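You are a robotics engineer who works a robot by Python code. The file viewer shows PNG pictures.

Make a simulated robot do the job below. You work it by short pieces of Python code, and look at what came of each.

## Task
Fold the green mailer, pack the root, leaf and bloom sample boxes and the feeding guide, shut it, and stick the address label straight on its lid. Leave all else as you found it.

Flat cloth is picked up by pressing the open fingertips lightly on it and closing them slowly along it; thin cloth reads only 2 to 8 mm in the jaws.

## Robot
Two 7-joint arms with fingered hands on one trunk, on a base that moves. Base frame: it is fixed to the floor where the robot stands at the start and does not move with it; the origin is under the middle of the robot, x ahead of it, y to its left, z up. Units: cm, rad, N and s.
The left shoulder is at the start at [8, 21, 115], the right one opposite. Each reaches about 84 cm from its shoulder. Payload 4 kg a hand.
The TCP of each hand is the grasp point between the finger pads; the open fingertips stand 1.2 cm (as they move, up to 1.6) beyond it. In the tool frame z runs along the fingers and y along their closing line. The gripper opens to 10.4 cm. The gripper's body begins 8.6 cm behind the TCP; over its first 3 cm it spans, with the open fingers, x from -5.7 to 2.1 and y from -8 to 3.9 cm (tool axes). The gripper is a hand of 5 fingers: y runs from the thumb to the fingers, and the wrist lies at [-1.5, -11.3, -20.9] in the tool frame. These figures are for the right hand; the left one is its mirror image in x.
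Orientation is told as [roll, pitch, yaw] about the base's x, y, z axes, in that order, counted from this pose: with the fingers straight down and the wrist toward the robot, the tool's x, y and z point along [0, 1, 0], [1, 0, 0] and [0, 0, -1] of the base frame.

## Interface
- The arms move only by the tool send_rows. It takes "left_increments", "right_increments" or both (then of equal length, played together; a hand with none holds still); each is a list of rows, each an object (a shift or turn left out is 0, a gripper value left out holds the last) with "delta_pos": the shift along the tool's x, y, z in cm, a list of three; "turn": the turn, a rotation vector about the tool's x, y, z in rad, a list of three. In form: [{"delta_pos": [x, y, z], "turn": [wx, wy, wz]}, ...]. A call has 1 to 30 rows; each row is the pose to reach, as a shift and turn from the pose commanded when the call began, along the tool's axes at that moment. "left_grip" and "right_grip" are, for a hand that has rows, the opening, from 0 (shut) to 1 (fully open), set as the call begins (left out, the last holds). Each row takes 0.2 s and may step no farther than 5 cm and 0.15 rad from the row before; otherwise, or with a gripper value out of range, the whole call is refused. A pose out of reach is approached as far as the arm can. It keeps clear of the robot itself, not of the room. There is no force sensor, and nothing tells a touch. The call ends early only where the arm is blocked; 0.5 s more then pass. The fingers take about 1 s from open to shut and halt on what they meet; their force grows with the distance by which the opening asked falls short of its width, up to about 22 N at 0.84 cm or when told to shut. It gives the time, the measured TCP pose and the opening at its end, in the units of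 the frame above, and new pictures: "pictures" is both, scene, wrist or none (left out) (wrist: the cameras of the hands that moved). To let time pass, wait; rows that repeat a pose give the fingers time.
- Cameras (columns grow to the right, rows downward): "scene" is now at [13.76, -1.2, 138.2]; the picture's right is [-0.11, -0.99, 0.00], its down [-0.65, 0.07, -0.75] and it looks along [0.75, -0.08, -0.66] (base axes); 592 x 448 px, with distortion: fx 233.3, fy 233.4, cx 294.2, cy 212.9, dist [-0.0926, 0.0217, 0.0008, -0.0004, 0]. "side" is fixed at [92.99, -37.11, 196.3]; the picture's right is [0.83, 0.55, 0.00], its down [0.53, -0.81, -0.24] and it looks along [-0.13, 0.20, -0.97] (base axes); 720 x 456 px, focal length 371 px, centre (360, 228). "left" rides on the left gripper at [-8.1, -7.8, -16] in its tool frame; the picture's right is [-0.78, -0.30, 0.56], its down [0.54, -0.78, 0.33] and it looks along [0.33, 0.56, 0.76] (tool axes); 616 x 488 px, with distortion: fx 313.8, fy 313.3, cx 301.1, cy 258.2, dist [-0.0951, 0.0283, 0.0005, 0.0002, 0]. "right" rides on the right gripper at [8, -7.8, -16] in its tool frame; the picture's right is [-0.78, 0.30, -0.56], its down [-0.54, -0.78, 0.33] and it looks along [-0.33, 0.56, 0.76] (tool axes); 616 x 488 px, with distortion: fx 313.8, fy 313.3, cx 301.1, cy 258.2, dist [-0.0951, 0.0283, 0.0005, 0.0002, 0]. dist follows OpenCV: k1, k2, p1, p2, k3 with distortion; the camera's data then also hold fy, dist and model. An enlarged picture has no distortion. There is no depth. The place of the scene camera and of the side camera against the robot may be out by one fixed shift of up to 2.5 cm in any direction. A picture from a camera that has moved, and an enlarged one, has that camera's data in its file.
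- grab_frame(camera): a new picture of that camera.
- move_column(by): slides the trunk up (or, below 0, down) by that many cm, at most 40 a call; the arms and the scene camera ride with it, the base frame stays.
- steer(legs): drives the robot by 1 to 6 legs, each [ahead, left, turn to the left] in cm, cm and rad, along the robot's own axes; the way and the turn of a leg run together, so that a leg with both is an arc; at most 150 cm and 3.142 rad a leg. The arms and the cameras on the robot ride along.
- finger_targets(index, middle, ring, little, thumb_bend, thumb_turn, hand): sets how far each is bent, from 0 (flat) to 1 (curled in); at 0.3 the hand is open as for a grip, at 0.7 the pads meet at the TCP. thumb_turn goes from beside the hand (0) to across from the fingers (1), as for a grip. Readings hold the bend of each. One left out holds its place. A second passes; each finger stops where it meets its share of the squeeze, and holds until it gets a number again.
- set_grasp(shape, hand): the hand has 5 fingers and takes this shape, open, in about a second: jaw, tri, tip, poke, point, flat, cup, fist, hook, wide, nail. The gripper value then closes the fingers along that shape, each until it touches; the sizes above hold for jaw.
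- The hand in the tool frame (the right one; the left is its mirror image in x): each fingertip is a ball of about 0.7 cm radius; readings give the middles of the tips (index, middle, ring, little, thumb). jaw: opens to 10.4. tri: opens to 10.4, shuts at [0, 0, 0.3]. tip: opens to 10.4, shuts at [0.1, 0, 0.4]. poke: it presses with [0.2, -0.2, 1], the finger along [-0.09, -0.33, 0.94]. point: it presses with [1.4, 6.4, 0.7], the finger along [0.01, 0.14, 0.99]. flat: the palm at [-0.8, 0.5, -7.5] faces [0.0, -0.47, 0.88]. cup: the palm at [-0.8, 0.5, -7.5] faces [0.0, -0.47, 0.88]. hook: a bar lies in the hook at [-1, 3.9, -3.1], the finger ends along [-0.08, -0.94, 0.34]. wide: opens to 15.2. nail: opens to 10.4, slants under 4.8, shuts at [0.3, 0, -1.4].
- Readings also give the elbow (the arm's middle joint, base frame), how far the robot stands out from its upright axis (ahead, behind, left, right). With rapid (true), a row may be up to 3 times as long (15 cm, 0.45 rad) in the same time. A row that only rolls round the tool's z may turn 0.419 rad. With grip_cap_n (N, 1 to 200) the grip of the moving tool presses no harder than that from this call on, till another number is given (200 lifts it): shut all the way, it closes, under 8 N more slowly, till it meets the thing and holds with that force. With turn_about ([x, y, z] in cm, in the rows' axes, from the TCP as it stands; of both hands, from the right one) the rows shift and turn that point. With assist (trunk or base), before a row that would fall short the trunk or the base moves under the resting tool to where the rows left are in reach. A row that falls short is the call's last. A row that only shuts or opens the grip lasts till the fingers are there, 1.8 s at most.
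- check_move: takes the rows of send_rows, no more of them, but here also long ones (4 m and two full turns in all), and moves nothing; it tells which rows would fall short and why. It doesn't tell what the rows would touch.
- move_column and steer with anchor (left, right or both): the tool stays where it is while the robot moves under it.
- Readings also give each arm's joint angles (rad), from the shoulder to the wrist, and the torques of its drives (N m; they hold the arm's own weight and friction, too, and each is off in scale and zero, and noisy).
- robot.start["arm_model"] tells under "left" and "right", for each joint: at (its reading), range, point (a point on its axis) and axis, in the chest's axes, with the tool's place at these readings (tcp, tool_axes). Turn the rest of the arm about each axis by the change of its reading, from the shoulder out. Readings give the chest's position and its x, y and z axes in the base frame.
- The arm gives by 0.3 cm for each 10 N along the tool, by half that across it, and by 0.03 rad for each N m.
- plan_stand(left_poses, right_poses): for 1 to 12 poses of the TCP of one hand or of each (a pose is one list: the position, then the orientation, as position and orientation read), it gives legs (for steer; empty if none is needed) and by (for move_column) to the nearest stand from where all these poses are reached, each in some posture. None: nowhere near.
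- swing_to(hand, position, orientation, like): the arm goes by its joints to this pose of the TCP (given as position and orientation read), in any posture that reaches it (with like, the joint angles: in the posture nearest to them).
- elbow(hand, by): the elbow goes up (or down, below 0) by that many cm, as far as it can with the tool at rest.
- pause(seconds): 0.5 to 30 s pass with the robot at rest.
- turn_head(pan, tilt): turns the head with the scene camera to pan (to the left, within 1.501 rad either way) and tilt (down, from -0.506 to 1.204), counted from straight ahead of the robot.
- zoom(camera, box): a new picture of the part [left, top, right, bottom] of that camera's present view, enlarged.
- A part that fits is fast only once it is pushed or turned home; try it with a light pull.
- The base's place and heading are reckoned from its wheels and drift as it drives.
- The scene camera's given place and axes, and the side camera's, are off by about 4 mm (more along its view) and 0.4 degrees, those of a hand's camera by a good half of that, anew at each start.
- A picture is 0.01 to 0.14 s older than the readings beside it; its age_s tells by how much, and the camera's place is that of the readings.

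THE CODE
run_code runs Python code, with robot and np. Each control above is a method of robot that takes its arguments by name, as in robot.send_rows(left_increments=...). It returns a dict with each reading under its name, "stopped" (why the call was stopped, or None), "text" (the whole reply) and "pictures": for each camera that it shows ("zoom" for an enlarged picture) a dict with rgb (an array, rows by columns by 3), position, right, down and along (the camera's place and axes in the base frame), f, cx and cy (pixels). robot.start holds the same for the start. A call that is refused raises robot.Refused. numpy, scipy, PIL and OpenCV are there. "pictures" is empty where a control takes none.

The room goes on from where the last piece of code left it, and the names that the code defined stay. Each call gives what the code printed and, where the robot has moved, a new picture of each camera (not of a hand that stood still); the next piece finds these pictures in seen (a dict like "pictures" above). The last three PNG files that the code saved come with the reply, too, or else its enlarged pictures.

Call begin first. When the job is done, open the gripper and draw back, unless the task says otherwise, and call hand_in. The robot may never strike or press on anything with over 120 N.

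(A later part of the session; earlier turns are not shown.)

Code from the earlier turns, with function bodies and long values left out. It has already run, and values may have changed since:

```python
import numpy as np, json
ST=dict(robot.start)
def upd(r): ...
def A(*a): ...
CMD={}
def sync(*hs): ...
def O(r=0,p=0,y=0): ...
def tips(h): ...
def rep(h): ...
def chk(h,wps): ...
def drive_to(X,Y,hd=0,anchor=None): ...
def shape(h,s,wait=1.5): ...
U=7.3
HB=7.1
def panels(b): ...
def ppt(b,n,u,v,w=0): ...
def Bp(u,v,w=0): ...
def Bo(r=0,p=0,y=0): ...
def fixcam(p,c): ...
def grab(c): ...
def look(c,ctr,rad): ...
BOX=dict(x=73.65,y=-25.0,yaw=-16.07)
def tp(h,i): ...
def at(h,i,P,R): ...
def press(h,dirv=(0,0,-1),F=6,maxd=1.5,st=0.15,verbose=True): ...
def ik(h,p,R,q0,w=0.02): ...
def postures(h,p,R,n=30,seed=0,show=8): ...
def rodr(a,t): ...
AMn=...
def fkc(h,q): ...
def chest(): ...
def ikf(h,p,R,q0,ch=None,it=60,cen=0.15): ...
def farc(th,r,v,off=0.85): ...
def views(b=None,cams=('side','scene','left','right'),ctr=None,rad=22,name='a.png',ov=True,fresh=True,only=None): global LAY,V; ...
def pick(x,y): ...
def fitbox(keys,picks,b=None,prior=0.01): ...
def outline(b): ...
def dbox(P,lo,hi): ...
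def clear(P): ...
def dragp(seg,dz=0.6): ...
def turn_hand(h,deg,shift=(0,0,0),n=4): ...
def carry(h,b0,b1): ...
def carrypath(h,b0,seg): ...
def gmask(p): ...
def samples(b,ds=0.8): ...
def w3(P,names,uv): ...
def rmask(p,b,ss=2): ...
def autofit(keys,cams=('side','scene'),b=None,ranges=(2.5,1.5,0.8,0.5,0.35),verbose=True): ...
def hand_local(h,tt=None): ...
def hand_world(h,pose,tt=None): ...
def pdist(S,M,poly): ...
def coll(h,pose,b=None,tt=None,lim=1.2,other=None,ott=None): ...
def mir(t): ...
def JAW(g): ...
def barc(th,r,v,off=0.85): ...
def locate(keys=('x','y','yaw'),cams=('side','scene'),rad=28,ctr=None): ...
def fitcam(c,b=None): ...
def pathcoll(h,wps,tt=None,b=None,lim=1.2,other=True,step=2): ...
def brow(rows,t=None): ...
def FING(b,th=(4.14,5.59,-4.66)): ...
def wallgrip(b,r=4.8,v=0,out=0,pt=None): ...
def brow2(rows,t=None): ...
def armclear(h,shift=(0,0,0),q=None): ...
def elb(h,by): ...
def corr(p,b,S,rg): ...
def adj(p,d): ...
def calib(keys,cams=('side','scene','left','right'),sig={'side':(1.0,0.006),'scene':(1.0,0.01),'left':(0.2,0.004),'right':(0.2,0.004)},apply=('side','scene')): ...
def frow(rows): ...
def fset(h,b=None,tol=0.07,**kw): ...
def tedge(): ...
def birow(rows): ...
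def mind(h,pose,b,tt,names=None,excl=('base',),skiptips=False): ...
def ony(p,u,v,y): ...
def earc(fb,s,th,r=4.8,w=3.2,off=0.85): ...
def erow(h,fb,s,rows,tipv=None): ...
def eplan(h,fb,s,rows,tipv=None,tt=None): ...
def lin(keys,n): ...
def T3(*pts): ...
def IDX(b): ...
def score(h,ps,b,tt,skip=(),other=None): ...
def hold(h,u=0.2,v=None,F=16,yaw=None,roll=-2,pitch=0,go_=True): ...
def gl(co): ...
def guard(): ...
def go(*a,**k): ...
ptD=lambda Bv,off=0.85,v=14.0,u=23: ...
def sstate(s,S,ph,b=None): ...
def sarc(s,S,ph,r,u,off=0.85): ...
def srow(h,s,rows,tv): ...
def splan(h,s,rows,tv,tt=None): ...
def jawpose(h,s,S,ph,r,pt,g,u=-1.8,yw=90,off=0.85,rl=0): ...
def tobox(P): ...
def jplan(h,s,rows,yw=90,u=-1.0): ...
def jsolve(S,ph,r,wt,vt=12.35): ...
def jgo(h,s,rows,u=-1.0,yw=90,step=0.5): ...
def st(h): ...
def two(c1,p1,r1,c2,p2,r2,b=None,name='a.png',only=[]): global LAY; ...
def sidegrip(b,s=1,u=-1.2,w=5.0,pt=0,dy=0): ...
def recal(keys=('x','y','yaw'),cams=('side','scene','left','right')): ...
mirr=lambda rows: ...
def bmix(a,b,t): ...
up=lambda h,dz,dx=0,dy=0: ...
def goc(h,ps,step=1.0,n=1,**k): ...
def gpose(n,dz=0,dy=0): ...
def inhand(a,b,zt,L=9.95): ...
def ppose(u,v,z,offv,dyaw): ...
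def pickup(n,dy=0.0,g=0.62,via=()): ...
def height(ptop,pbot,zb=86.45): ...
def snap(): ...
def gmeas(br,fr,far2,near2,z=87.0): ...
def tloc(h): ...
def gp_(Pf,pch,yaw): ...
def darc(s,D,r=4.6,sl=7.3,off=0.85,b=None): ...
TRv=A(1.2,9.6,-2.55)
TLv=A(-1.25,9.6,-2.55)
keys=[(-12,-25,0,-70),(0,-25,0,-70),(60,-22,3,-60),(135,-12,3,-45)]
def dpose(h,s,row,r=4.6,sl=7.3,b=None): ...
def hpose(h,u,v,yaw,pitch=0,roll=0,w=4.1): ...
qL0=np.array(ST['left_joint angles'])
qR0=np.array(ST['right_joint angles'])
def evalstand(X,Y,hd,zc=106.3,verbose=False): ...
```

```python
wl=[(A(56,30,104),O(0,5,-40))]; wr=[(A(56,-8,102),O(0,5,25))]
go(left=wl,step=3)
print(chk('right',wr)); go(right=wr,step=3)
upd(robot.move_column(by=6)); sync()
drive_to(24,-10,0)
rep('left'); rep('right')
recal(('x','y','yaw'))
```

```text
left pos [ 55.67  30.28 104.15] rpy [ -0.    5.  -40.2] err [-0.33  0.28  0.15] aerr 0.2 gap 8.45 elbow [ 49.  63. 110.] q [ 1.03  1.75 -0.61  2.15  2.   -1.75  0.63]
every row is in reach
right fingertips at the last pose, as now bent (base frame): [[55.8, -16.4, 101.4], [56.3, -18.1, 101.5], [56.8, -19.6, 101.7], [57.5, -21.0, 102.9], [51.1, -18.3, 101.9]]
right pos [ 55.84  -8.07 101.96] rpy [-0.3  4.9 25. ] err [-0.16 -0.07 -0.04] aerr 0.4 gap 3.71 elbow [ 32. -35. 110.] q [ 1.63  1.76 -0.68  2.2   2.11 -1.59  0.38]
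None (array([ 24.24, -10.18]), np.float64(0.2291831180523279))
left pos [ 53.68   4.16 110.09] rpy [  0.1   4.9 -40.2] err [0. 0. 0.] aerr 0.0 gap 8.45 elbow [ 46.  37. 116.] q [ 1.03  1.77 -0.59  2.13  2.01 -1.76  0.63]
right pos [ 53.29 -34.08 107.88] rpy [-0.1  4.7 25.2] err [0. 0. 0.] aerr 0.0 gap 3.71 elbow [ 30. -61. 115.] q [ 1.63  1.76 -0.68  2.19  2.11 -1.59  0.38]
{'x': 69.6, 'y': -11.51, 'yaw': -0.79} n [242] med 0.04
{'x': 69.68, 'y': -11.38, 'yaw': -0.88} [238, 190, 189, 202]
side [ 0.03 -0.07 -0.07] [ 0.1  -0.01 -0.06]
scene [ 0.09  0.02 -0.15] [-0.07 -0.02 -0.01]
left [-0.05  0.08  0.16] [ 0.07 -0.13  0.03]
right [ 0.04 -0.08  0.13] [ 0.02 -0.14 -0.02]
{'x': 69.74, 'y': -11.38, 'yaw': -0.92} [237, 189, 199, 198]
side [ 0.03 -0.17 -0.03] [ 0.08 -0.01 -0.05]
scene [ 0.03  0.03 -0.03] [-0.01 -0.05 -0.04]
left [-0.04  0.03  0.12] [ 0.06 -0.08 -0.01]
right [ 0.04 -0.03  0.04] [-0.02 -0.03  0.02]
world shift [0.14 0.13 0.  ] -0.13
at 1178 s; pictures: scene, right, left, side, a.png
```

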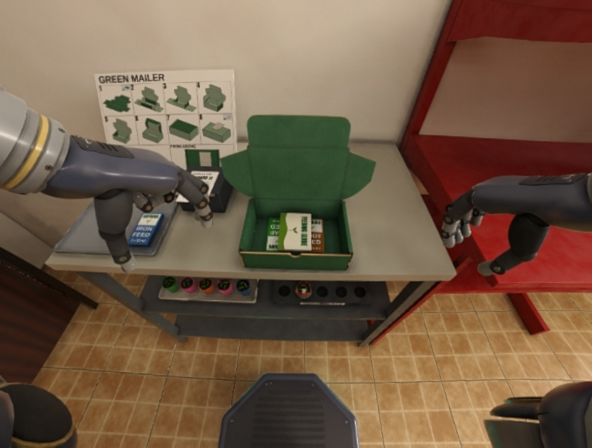

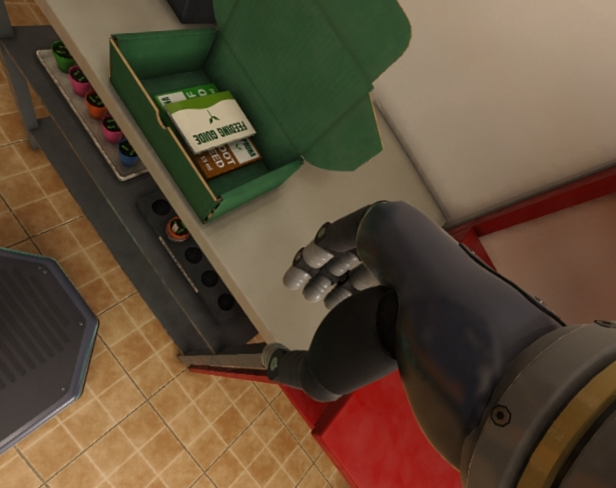

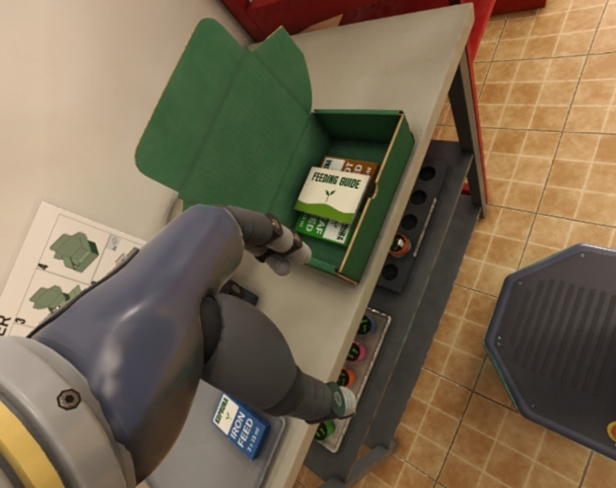

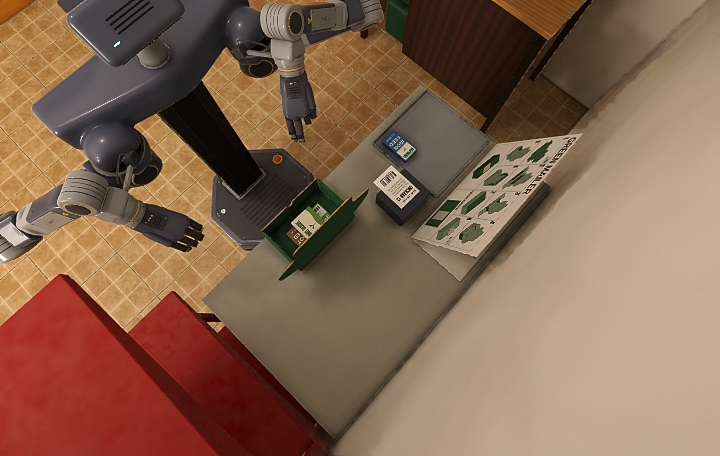

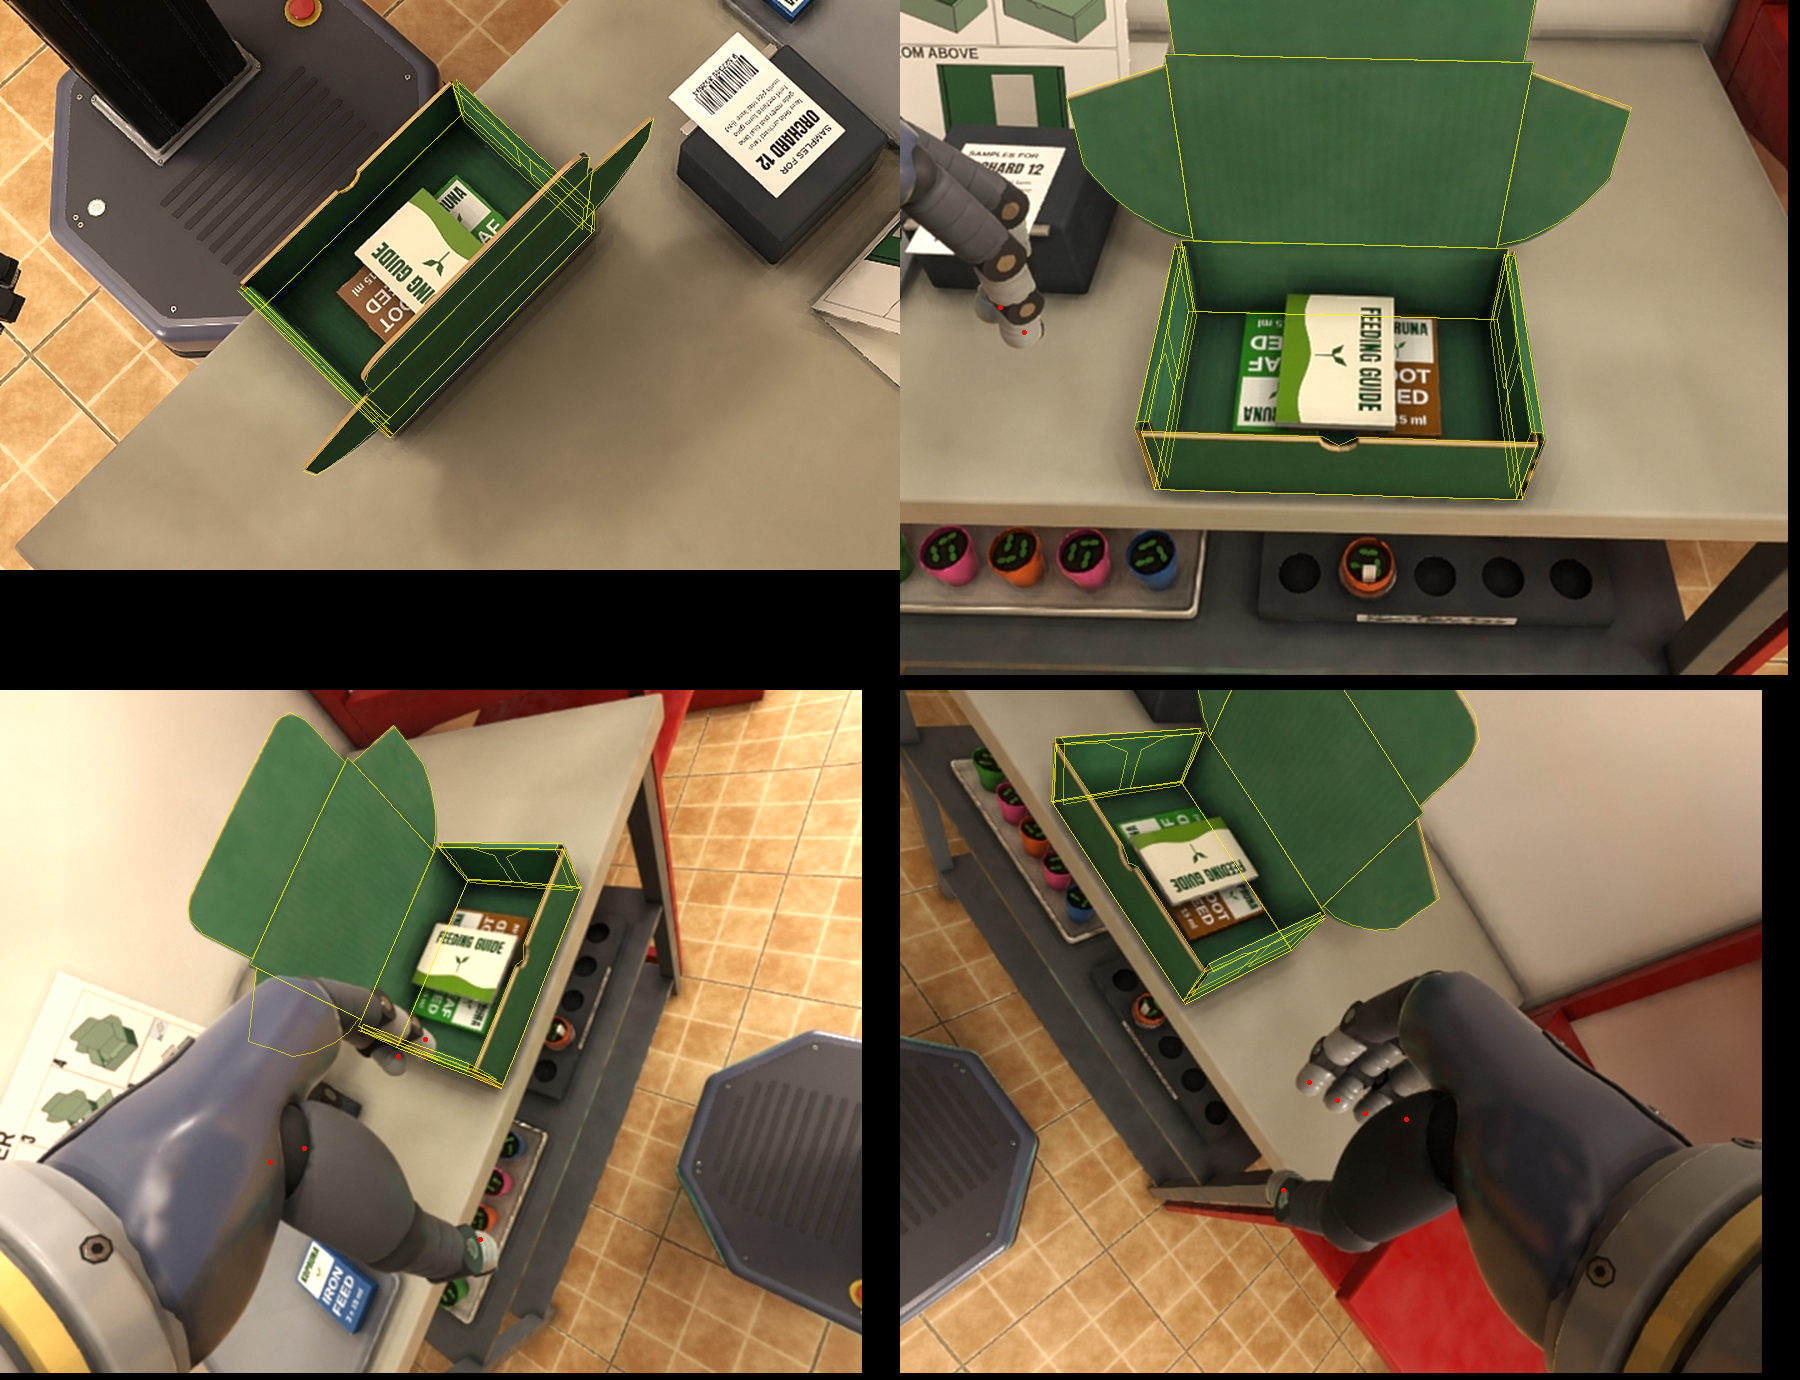

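```python
shape('left','poke'); fset('left',index=0)
go(right=CMD['right'],rg=0.0,cap=200); upd(robot.pause(seconds=0.5)); print(ST['right_fingertips'])
def hpose(h,u,v,yaw,pitch=12,roll=0,w=4.1):
    t=A(0.6,0.7,0.4) if h=='right' else A(-0.6,0.7,0.4)
    return at(h,t,Bp(u,v,w),Bo(roll,pitch,yaw))
hp=hpose('right',2.9,1.2,10,12)
print('hold',coll('right',hp,lim=1.5))
def dplan(h,s,rows,oth,r=4.6,sl=7.3):
    q=np.array(ST[h+'_joint angles']); n='D'+('l' if s>0 else 'r')
    for row in rows:
        ps=dpose(h,s,row,r,sl); b=dict(BOX); b[n]=max(0,row[0]); q,e,m,el=ikf(h,ps[0],ps[1],q)
        o='right' if h=='left' else 'left'
        print(row,ps[0],'ik %.1f m%.2f'%(e,m),coll(h,ps,b,other=oth),'|',coll(o,oth,b,lim=1.5),armclear(h,q=q))
rowsD=lin(keys,21); dplan('left',1,rowsD,hp)
```

```text
left bend [0.0, 0.93, 0.95, 0.96, 1.0, 1.0] tips [[-1.19, 9.58, -2.51], [0.93, -0.42, -4.72], [2.5, -0.68, -5.48], [3.67, -0.77, -6.09], [-0.64, -0.24, -4.07]]
right pos [ 53.45 -34.01 107.82] rpy [-0.1  4.8 25.3] err [ 0.16  0.07 -0.06] aerr 0.1 gap 0.0 elbow [ 30. -61. 115.] q [ 1.63  1.76 -0.68  2.19  2.11 -1.59  0.38]
[[0.59, 0.38, 0.38], [-1.22, 0.25, 0.33], [-2.71, 0.39, -0.03], [-4.16, 0.63, -1.2], [-0.2, -0.16, 0.2]]
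hold B-ring1 0.4; L-middle1 -0.6
(-12.0, -25.0, 0.0, -70.0) [76.68 12.17 97.74] ik 0.0 m0.26 Dl-indexT 1.0; Dl-index2 1.1 | B-ring1 0.4; L-middle1 -0.6 {'card': 5.0}
(9.0, -24.55, 0.45, -68.5) [74.79 12.5  97.91] ik 0.0 m0.30 Dl-indexT 0.1; Dl-index2 0.3 | B-ring1 0.4; L-middle1 -0.6 {}
(30.0, -23.5, 1.5, -65.0) [72.59 12.11 98.19] ik 0.0 m0.36 Dl-indexT 0.1; Dl-index2 0.4 | B-ring1 0.4; L-middle1 -0.6 {}
(51.0, -22.45, 2.55, -61.5) [70.59 11.09 98.45] ik 0.0 m0.41 Dl-indexT 0.1; Dl-index2 0.5 | B-ring1 0.4; L-middle1 -0.6 {}
(72.0, -20.4, 3.0, -57.6) [69.    9.54 98.6 ] ik 0.0 m0.47 Dl-indexT 0.1; Dl-index2 0.6 | B-ring1 0.4; L-middle1 -0.6 {}
(93.0, -17.6, 3.0, -53.4) [67.95  7.62 98.65] ik 0.0 m0.53 Dl-indexT 0.1; Dl-index2 0.6 | B-ring1 0.4; L-middle1 -0.6 {}
(114.0, -14.8, 3.0, -49.2) [67.54  5.59 98.67] ik 0.0 m0.58 Dl-indexT 0.1; Dl-index2 0.5 | B-ring1 0.4; L-middle1 -0.6 {}
(135.0, -12.0, 3.0, -45.0) [67.75  3.67 98.66] ik 0.0 m0.61 Dl-indexT 0.1; Dl-index2 0.5 | B-ring1 0.4; L-middle1 -0.6 {}
at 1193 s; pictures: scene, right, side
```

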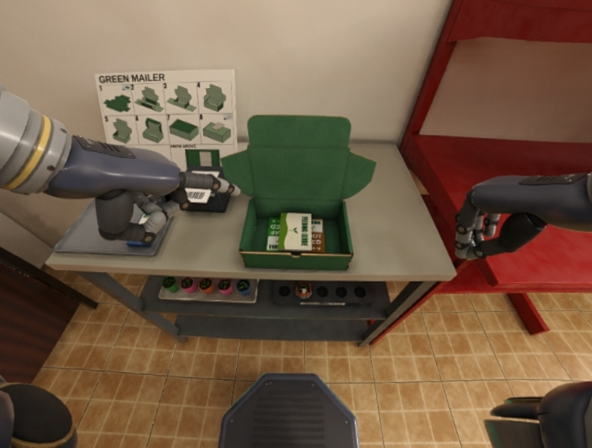

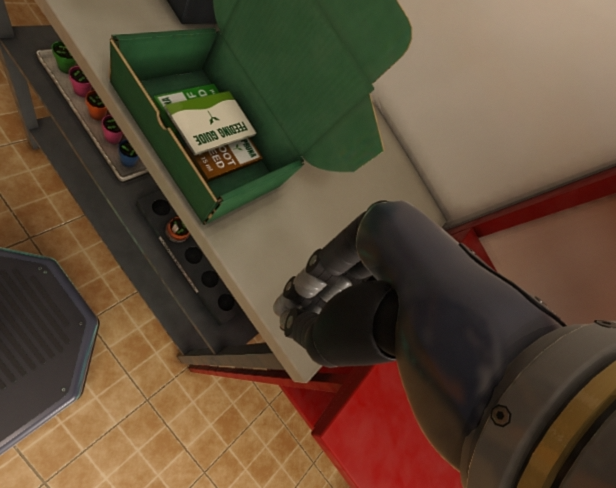

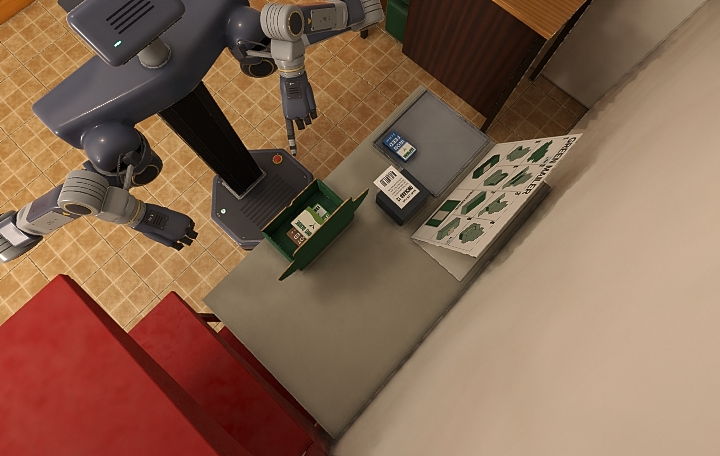

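```python
hp=hpose('right',2.1,1.2,10,12); print(coll('right',hp,lim=1.5))
wr=[(hp[0]+A(-8,-6,14),hp[1]),(hp[0]+A(-1.5,0,8),hp[1]),(hp[0]+A(-0.8,0,2),hp[1]),(hp[0]+A(0,0,0.8),hp[1])]
pathcoll('right',wr); print(chk('right',wr))
go(right=wr,step=2.5)
goc('right',(hp[0]+A(0,0,0.6),hp[1]))
press('right',F=18,maxd=2.0,st=0.2)
p0=dpose('left',1,rowsD[0])
wl=[(A(66,16,106),O(-12,3,-55)),(p0[0]+A(0.5,5,4),p0[1]),(p0[0]+A(0.3,2,1.5),p0[1]),p0]
pathcoll('left',wl); print(chk('left',wl))
go(left=wl,step=2.5)
views(BOX,ctr=Bp(3,4,10),rad=20)
```

```text
B-ring1 1.2; L-middle1 0.2
  14 [ 67.69 -12.9  100.94] HAND cam-index1 2.9
  15 [ 68.78 -11.9   99.94] HAND cam-index2 2.3
  16 [ 69.86 -10.9   98.94] HAND cam-index2 2.0
  17 [ 70.03 -10.9   97.44] HAND cam-index2 1.3
  18 [ 70.21 -10.9   95.94] HAND cam-index2 1.0
  19 [ 70.38 -10.9   94.44] HAND cam-indexT 0.8
  20 [ 70.56 -10.9   92.94] L-middle1 1.1; HAND cam-indexT 0.8
  21 [ 71.36 -10.9   91.74] L-middle1 0.3; HAND cam-indexT 1.9
every row is in reach
right fingertips at the last pose, as now bent (base frame): [[68.9, -22.8, 91.2], [68.7, -24.3, 91.3], [68.8, -25.9, 91.6], [69.3, -27.4, 92.7], [68.4, -23.4, 91.6]]
STOPPED stopped in row 1 (left hand): the arm was blocked (arm near the robot's body); the commanded pose is now the measured one ["stopped in row 1 (left hand): the arm was blocked (arm near the robot's body); the commanded pose is now the measured one"]
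right pos [ 53.37 -34.12 107.9 ] rpy [-0.1  4.7 25.2] err [-17.99 -23.22  16.16] aerr 17.7 gap 0.0 elbow [ 31. -61. 114.] q [ 1.57  1.73 -0.64  2.18  2.09 -1.66  0.41]
Traceback (most recent call last):
  File "code211", line 4, in <module>
    go(right=wr,step=2.5)
    ~~^^^^^^^^^^^^^^^^^^^
  File "code91", line 8, in go
    guard(); return _go0(*a,**k)
                    ~~~~^^^^^^^^
  File "code17", line 27, in go
    raise Stop(r['stopped'])
Stop: stopped in row 1 (left hand): the arm was blocked (arm near the robot's body); the commanded pose is now the measured one
at 1194 s; pictures: scene, side
```

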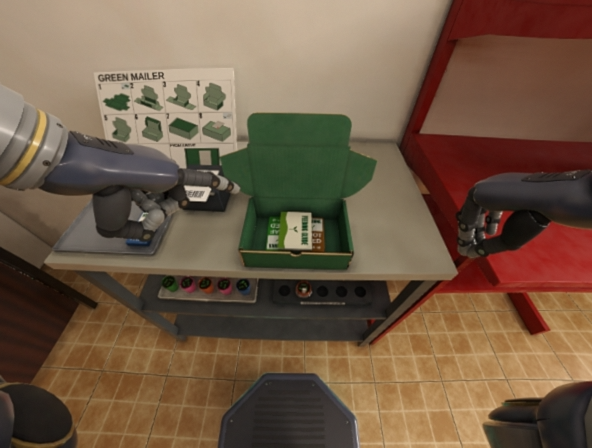

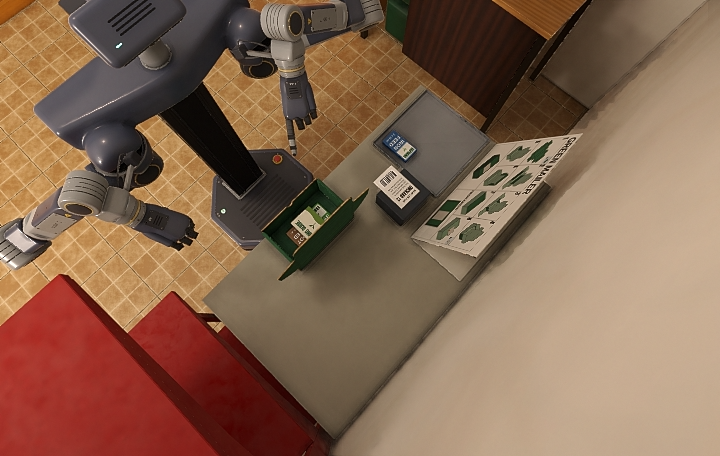

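```python
sync()
p0=dpose('left',1,rowsD[0])
wl=[(A(60,12,109),O(-5,4,-45)),(A(68,18,106),O(-12,3,-55))]
pathcoll('left',wl); print(chk('left',wl))
go(left=wl,step=2.5)
pathcoll('right',wr)
go(right=wr,step=2.5)
goc('right',(hp[0]+A(0,0,0.6),hp[1]))
views(BOX,ctr=Bp(3,4,10),rad=20)
```

```text
every row is in reach
left fingertips at the last pose, as now bent (base frame): [[73.6, -3.2, 108.1], [71.7, 6.9, 110.4], [73.2, 7.8, 110.8], [74.3, 8.5, 111.2], [70.3, 6.1, 110.1]]
left pos [ 67.85  18.03 105.84] rpy [-12.1   3.  -55.1] err [-0.15  0.03 -0.16] aerr 0.2 gap 8.56 elbow [ 44.  38. 109.] q [ 1.11  1.54 -0.92  1.45  1.95 -1.79 -0.38]
  20 [ 70.56 -10.9   92.94] L-middle1 1.1
  21 [ 71.36 -10.9   91.74] L-middle1 0.3
right pos [ 71.32 -10.77  91.67] rpy [ 0.2 11.9  9.3] err [-0.04  0.13 -0.07] aerr 0.3 gap 0.0 elbow [ 60. -43. 112.] q [ 0.34  1.62 -1.48  1.68  1.22 -1.49  1.18]
right at [ 71.38 -10.78  91.42] want [ 71.36 -10.9   91.54]
at 1203 s; pictures: scene, right, left, side, a.png
```

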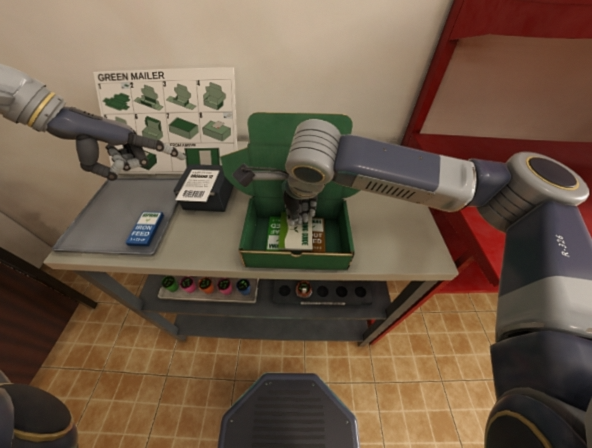

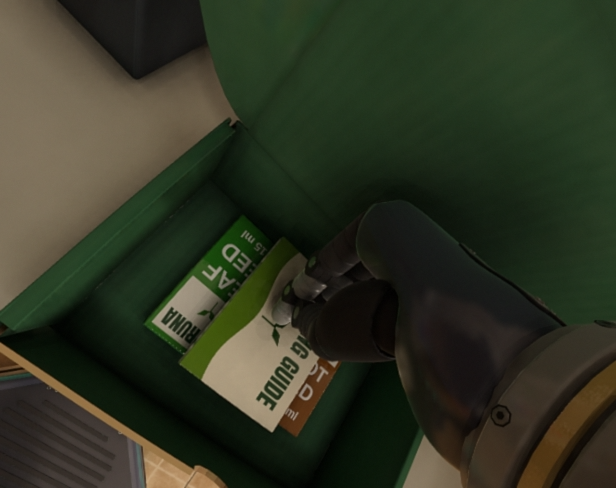

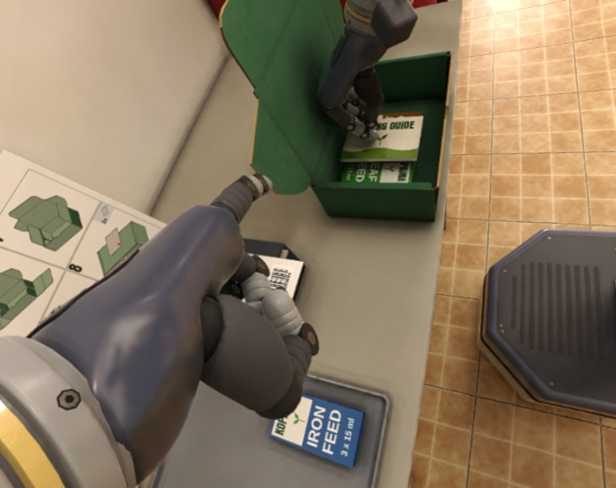

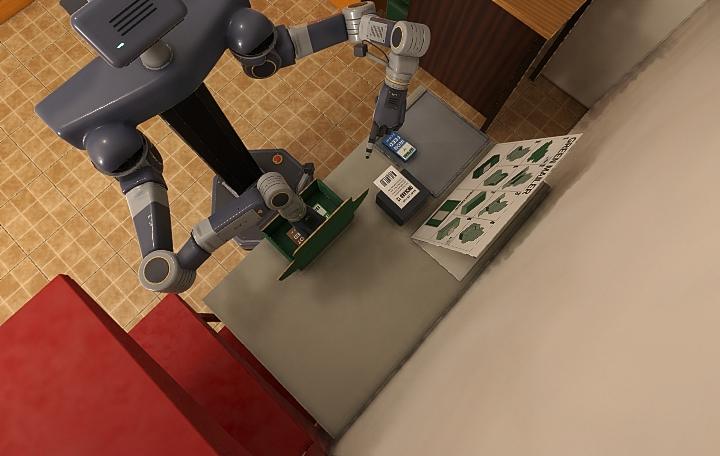

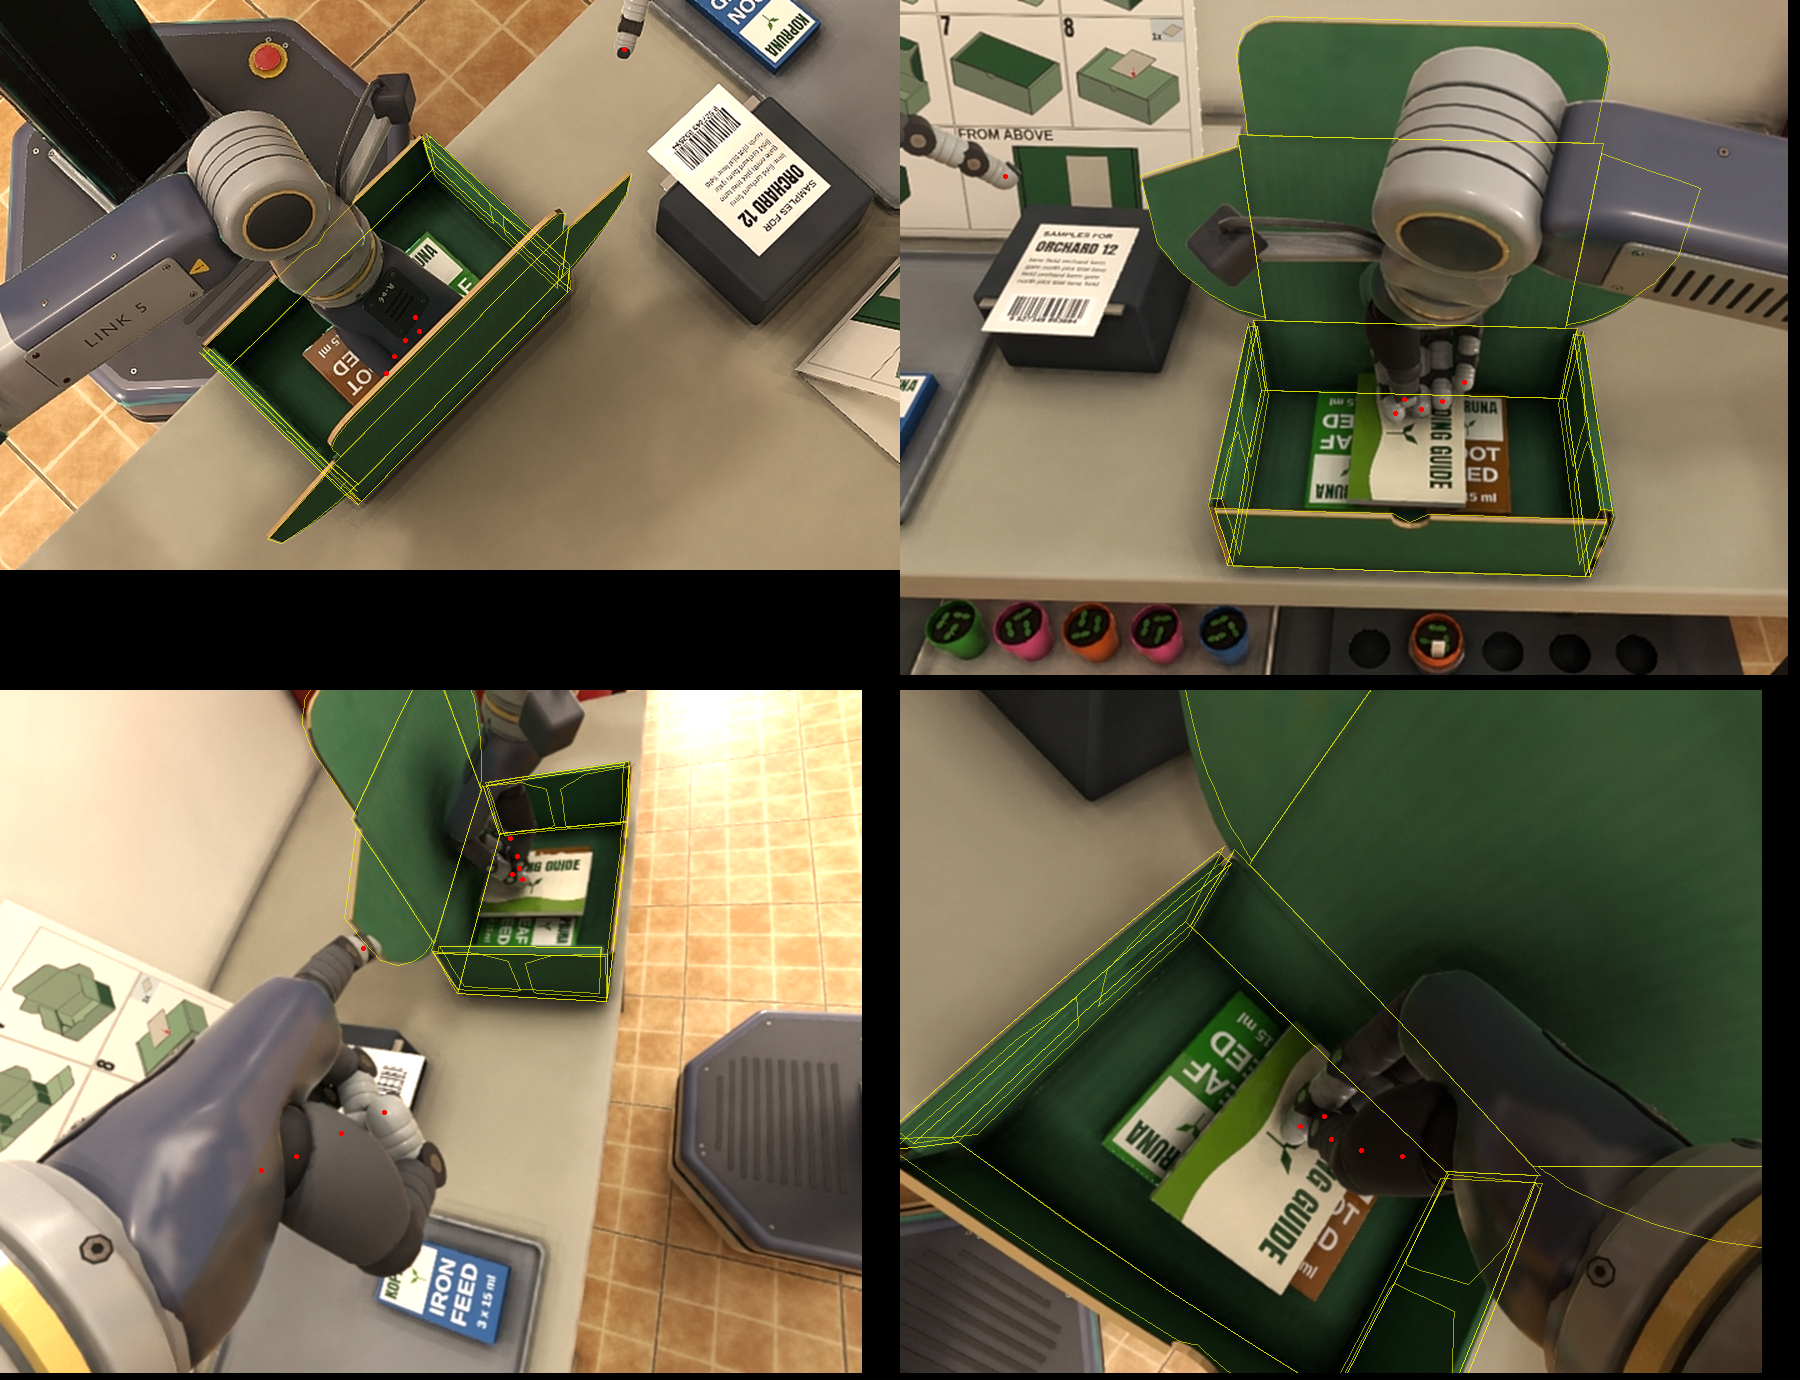

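```python
go(right=up('right',0,dx=0.4),step=0.4,quiet=True)
press('right',F=18,maxd=2.2,st=0.2)
wl=[(p0[0]+A(0.5,5,4),p0[1]),(p0[0]+A(0.3,2,1.5),p0[1]),p0]
pathcoll('left',wl)
go(left=wl,step=2.0)
rowsD=lin(keys,7)
go(left=[dpose('left',1,r_) for r_ in rowsD if r_[0]<=52],step=0.7)
b=dict(BOX); b['Dl']=51
views(b,ctr=Bp(3,4,10),rad=20)
```

```text
right press [(0.2, -2.2), (0.4, -2.4), (0.6, 0.9), (0.8, 3.1), (1.0, 9.2), (1.2, 10.0), (1.4, 12.3), (1.6, 14.1), (1.8, 22.2)] tips z [90.32 90.17 90.51 91.61 90.63]
  7 [76.98 14.17 99.24] Dl-indexT 1.2
  8 [76.83 13.17 98.49] Dl-indexT 1.1
  9 [76.68 12.17 97.74] Dl-indexT 1.0; Dl-index2 1.1
left pos [76.9  12.2  97.66] rpy [-25.1   0.1 -70.8] err [ 0.22  0.02 -0.08] aerr 0.2 gap 8.56 elbow [ 55.  30. 106.] q [ 0.66  1.45 -1.04  0.85  1.91 -1.85 -0.76]
left pos [70.6  11.1  98.38] rpy [-22.7   2.8 -62. ] err [ 0.    0.01 -0.07] aerr 0.6 gap 8.83 elbow [ 49.  35. 104.] q [ 0.89  1.37 -1.04  1.34  1.9  -1.73 -0.41]
at 1216 s; pictures: scene, right, left, side, a.png
```

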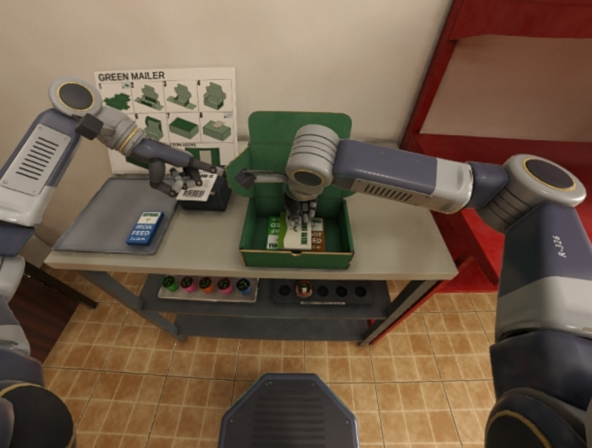

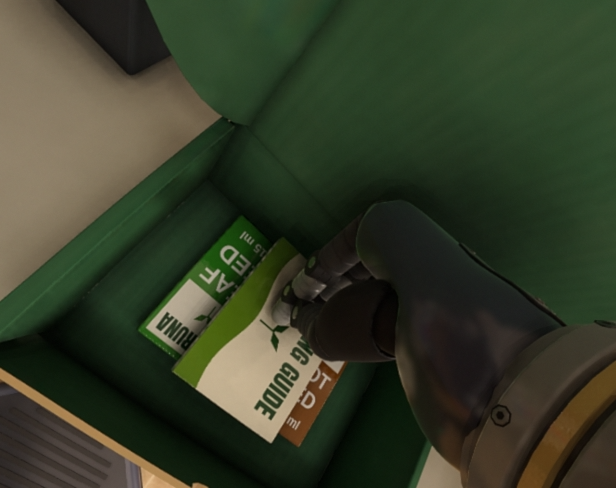

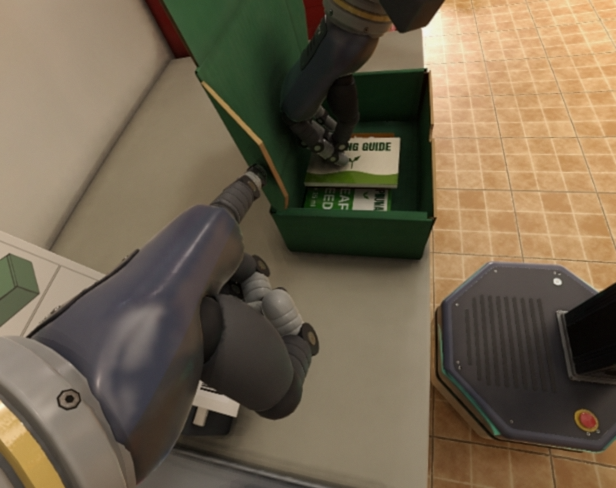

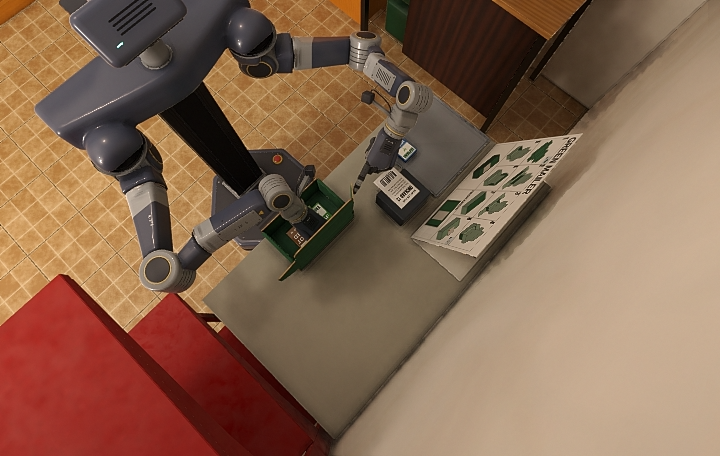

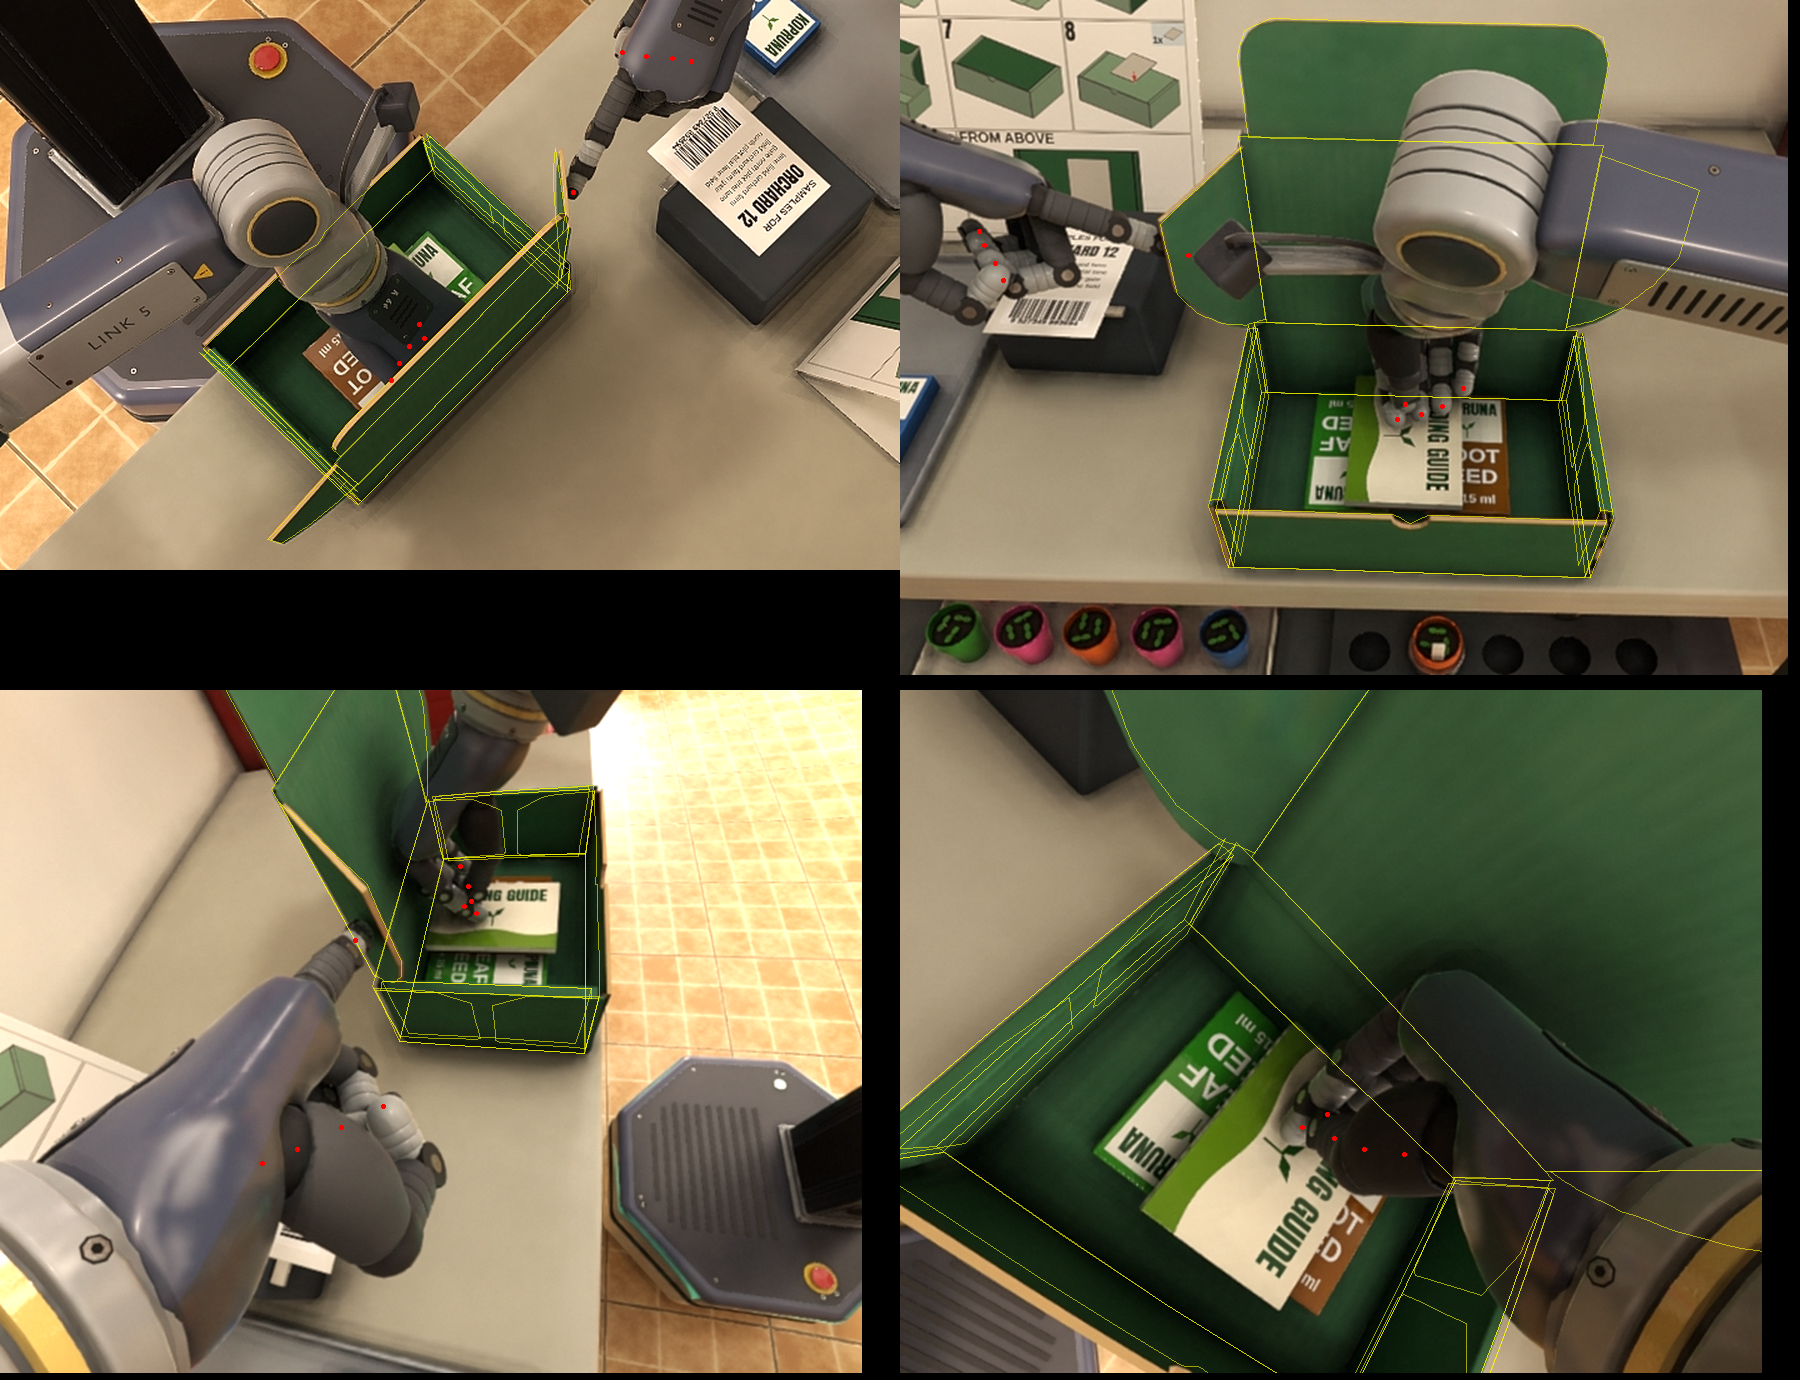

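```python
go(left=[dpose('left',1,r_) for r_ in rowsD if 52<r_[0]<=128],step=0.7)
b=dict(BOX); b['Dl']=128
views(b,ctr=Bp(3,4,10),rad=17); print(tobox(tips('left')[0]))
```

```text
left pos [67.46  4.3  98.63] rpy [-13.2   2.6 -47.6] err [-0.15  0.01 -0.03] aerr 0.5 gap 8.68 elbow [ 48.  36. 105.] q [ 0.95  1.38 -1.09  1.8   1.69 -1.47  0.07]
[ 3.62  7.94 14.79]
at 1220 s; pictures: scene, left, side, a.png
```

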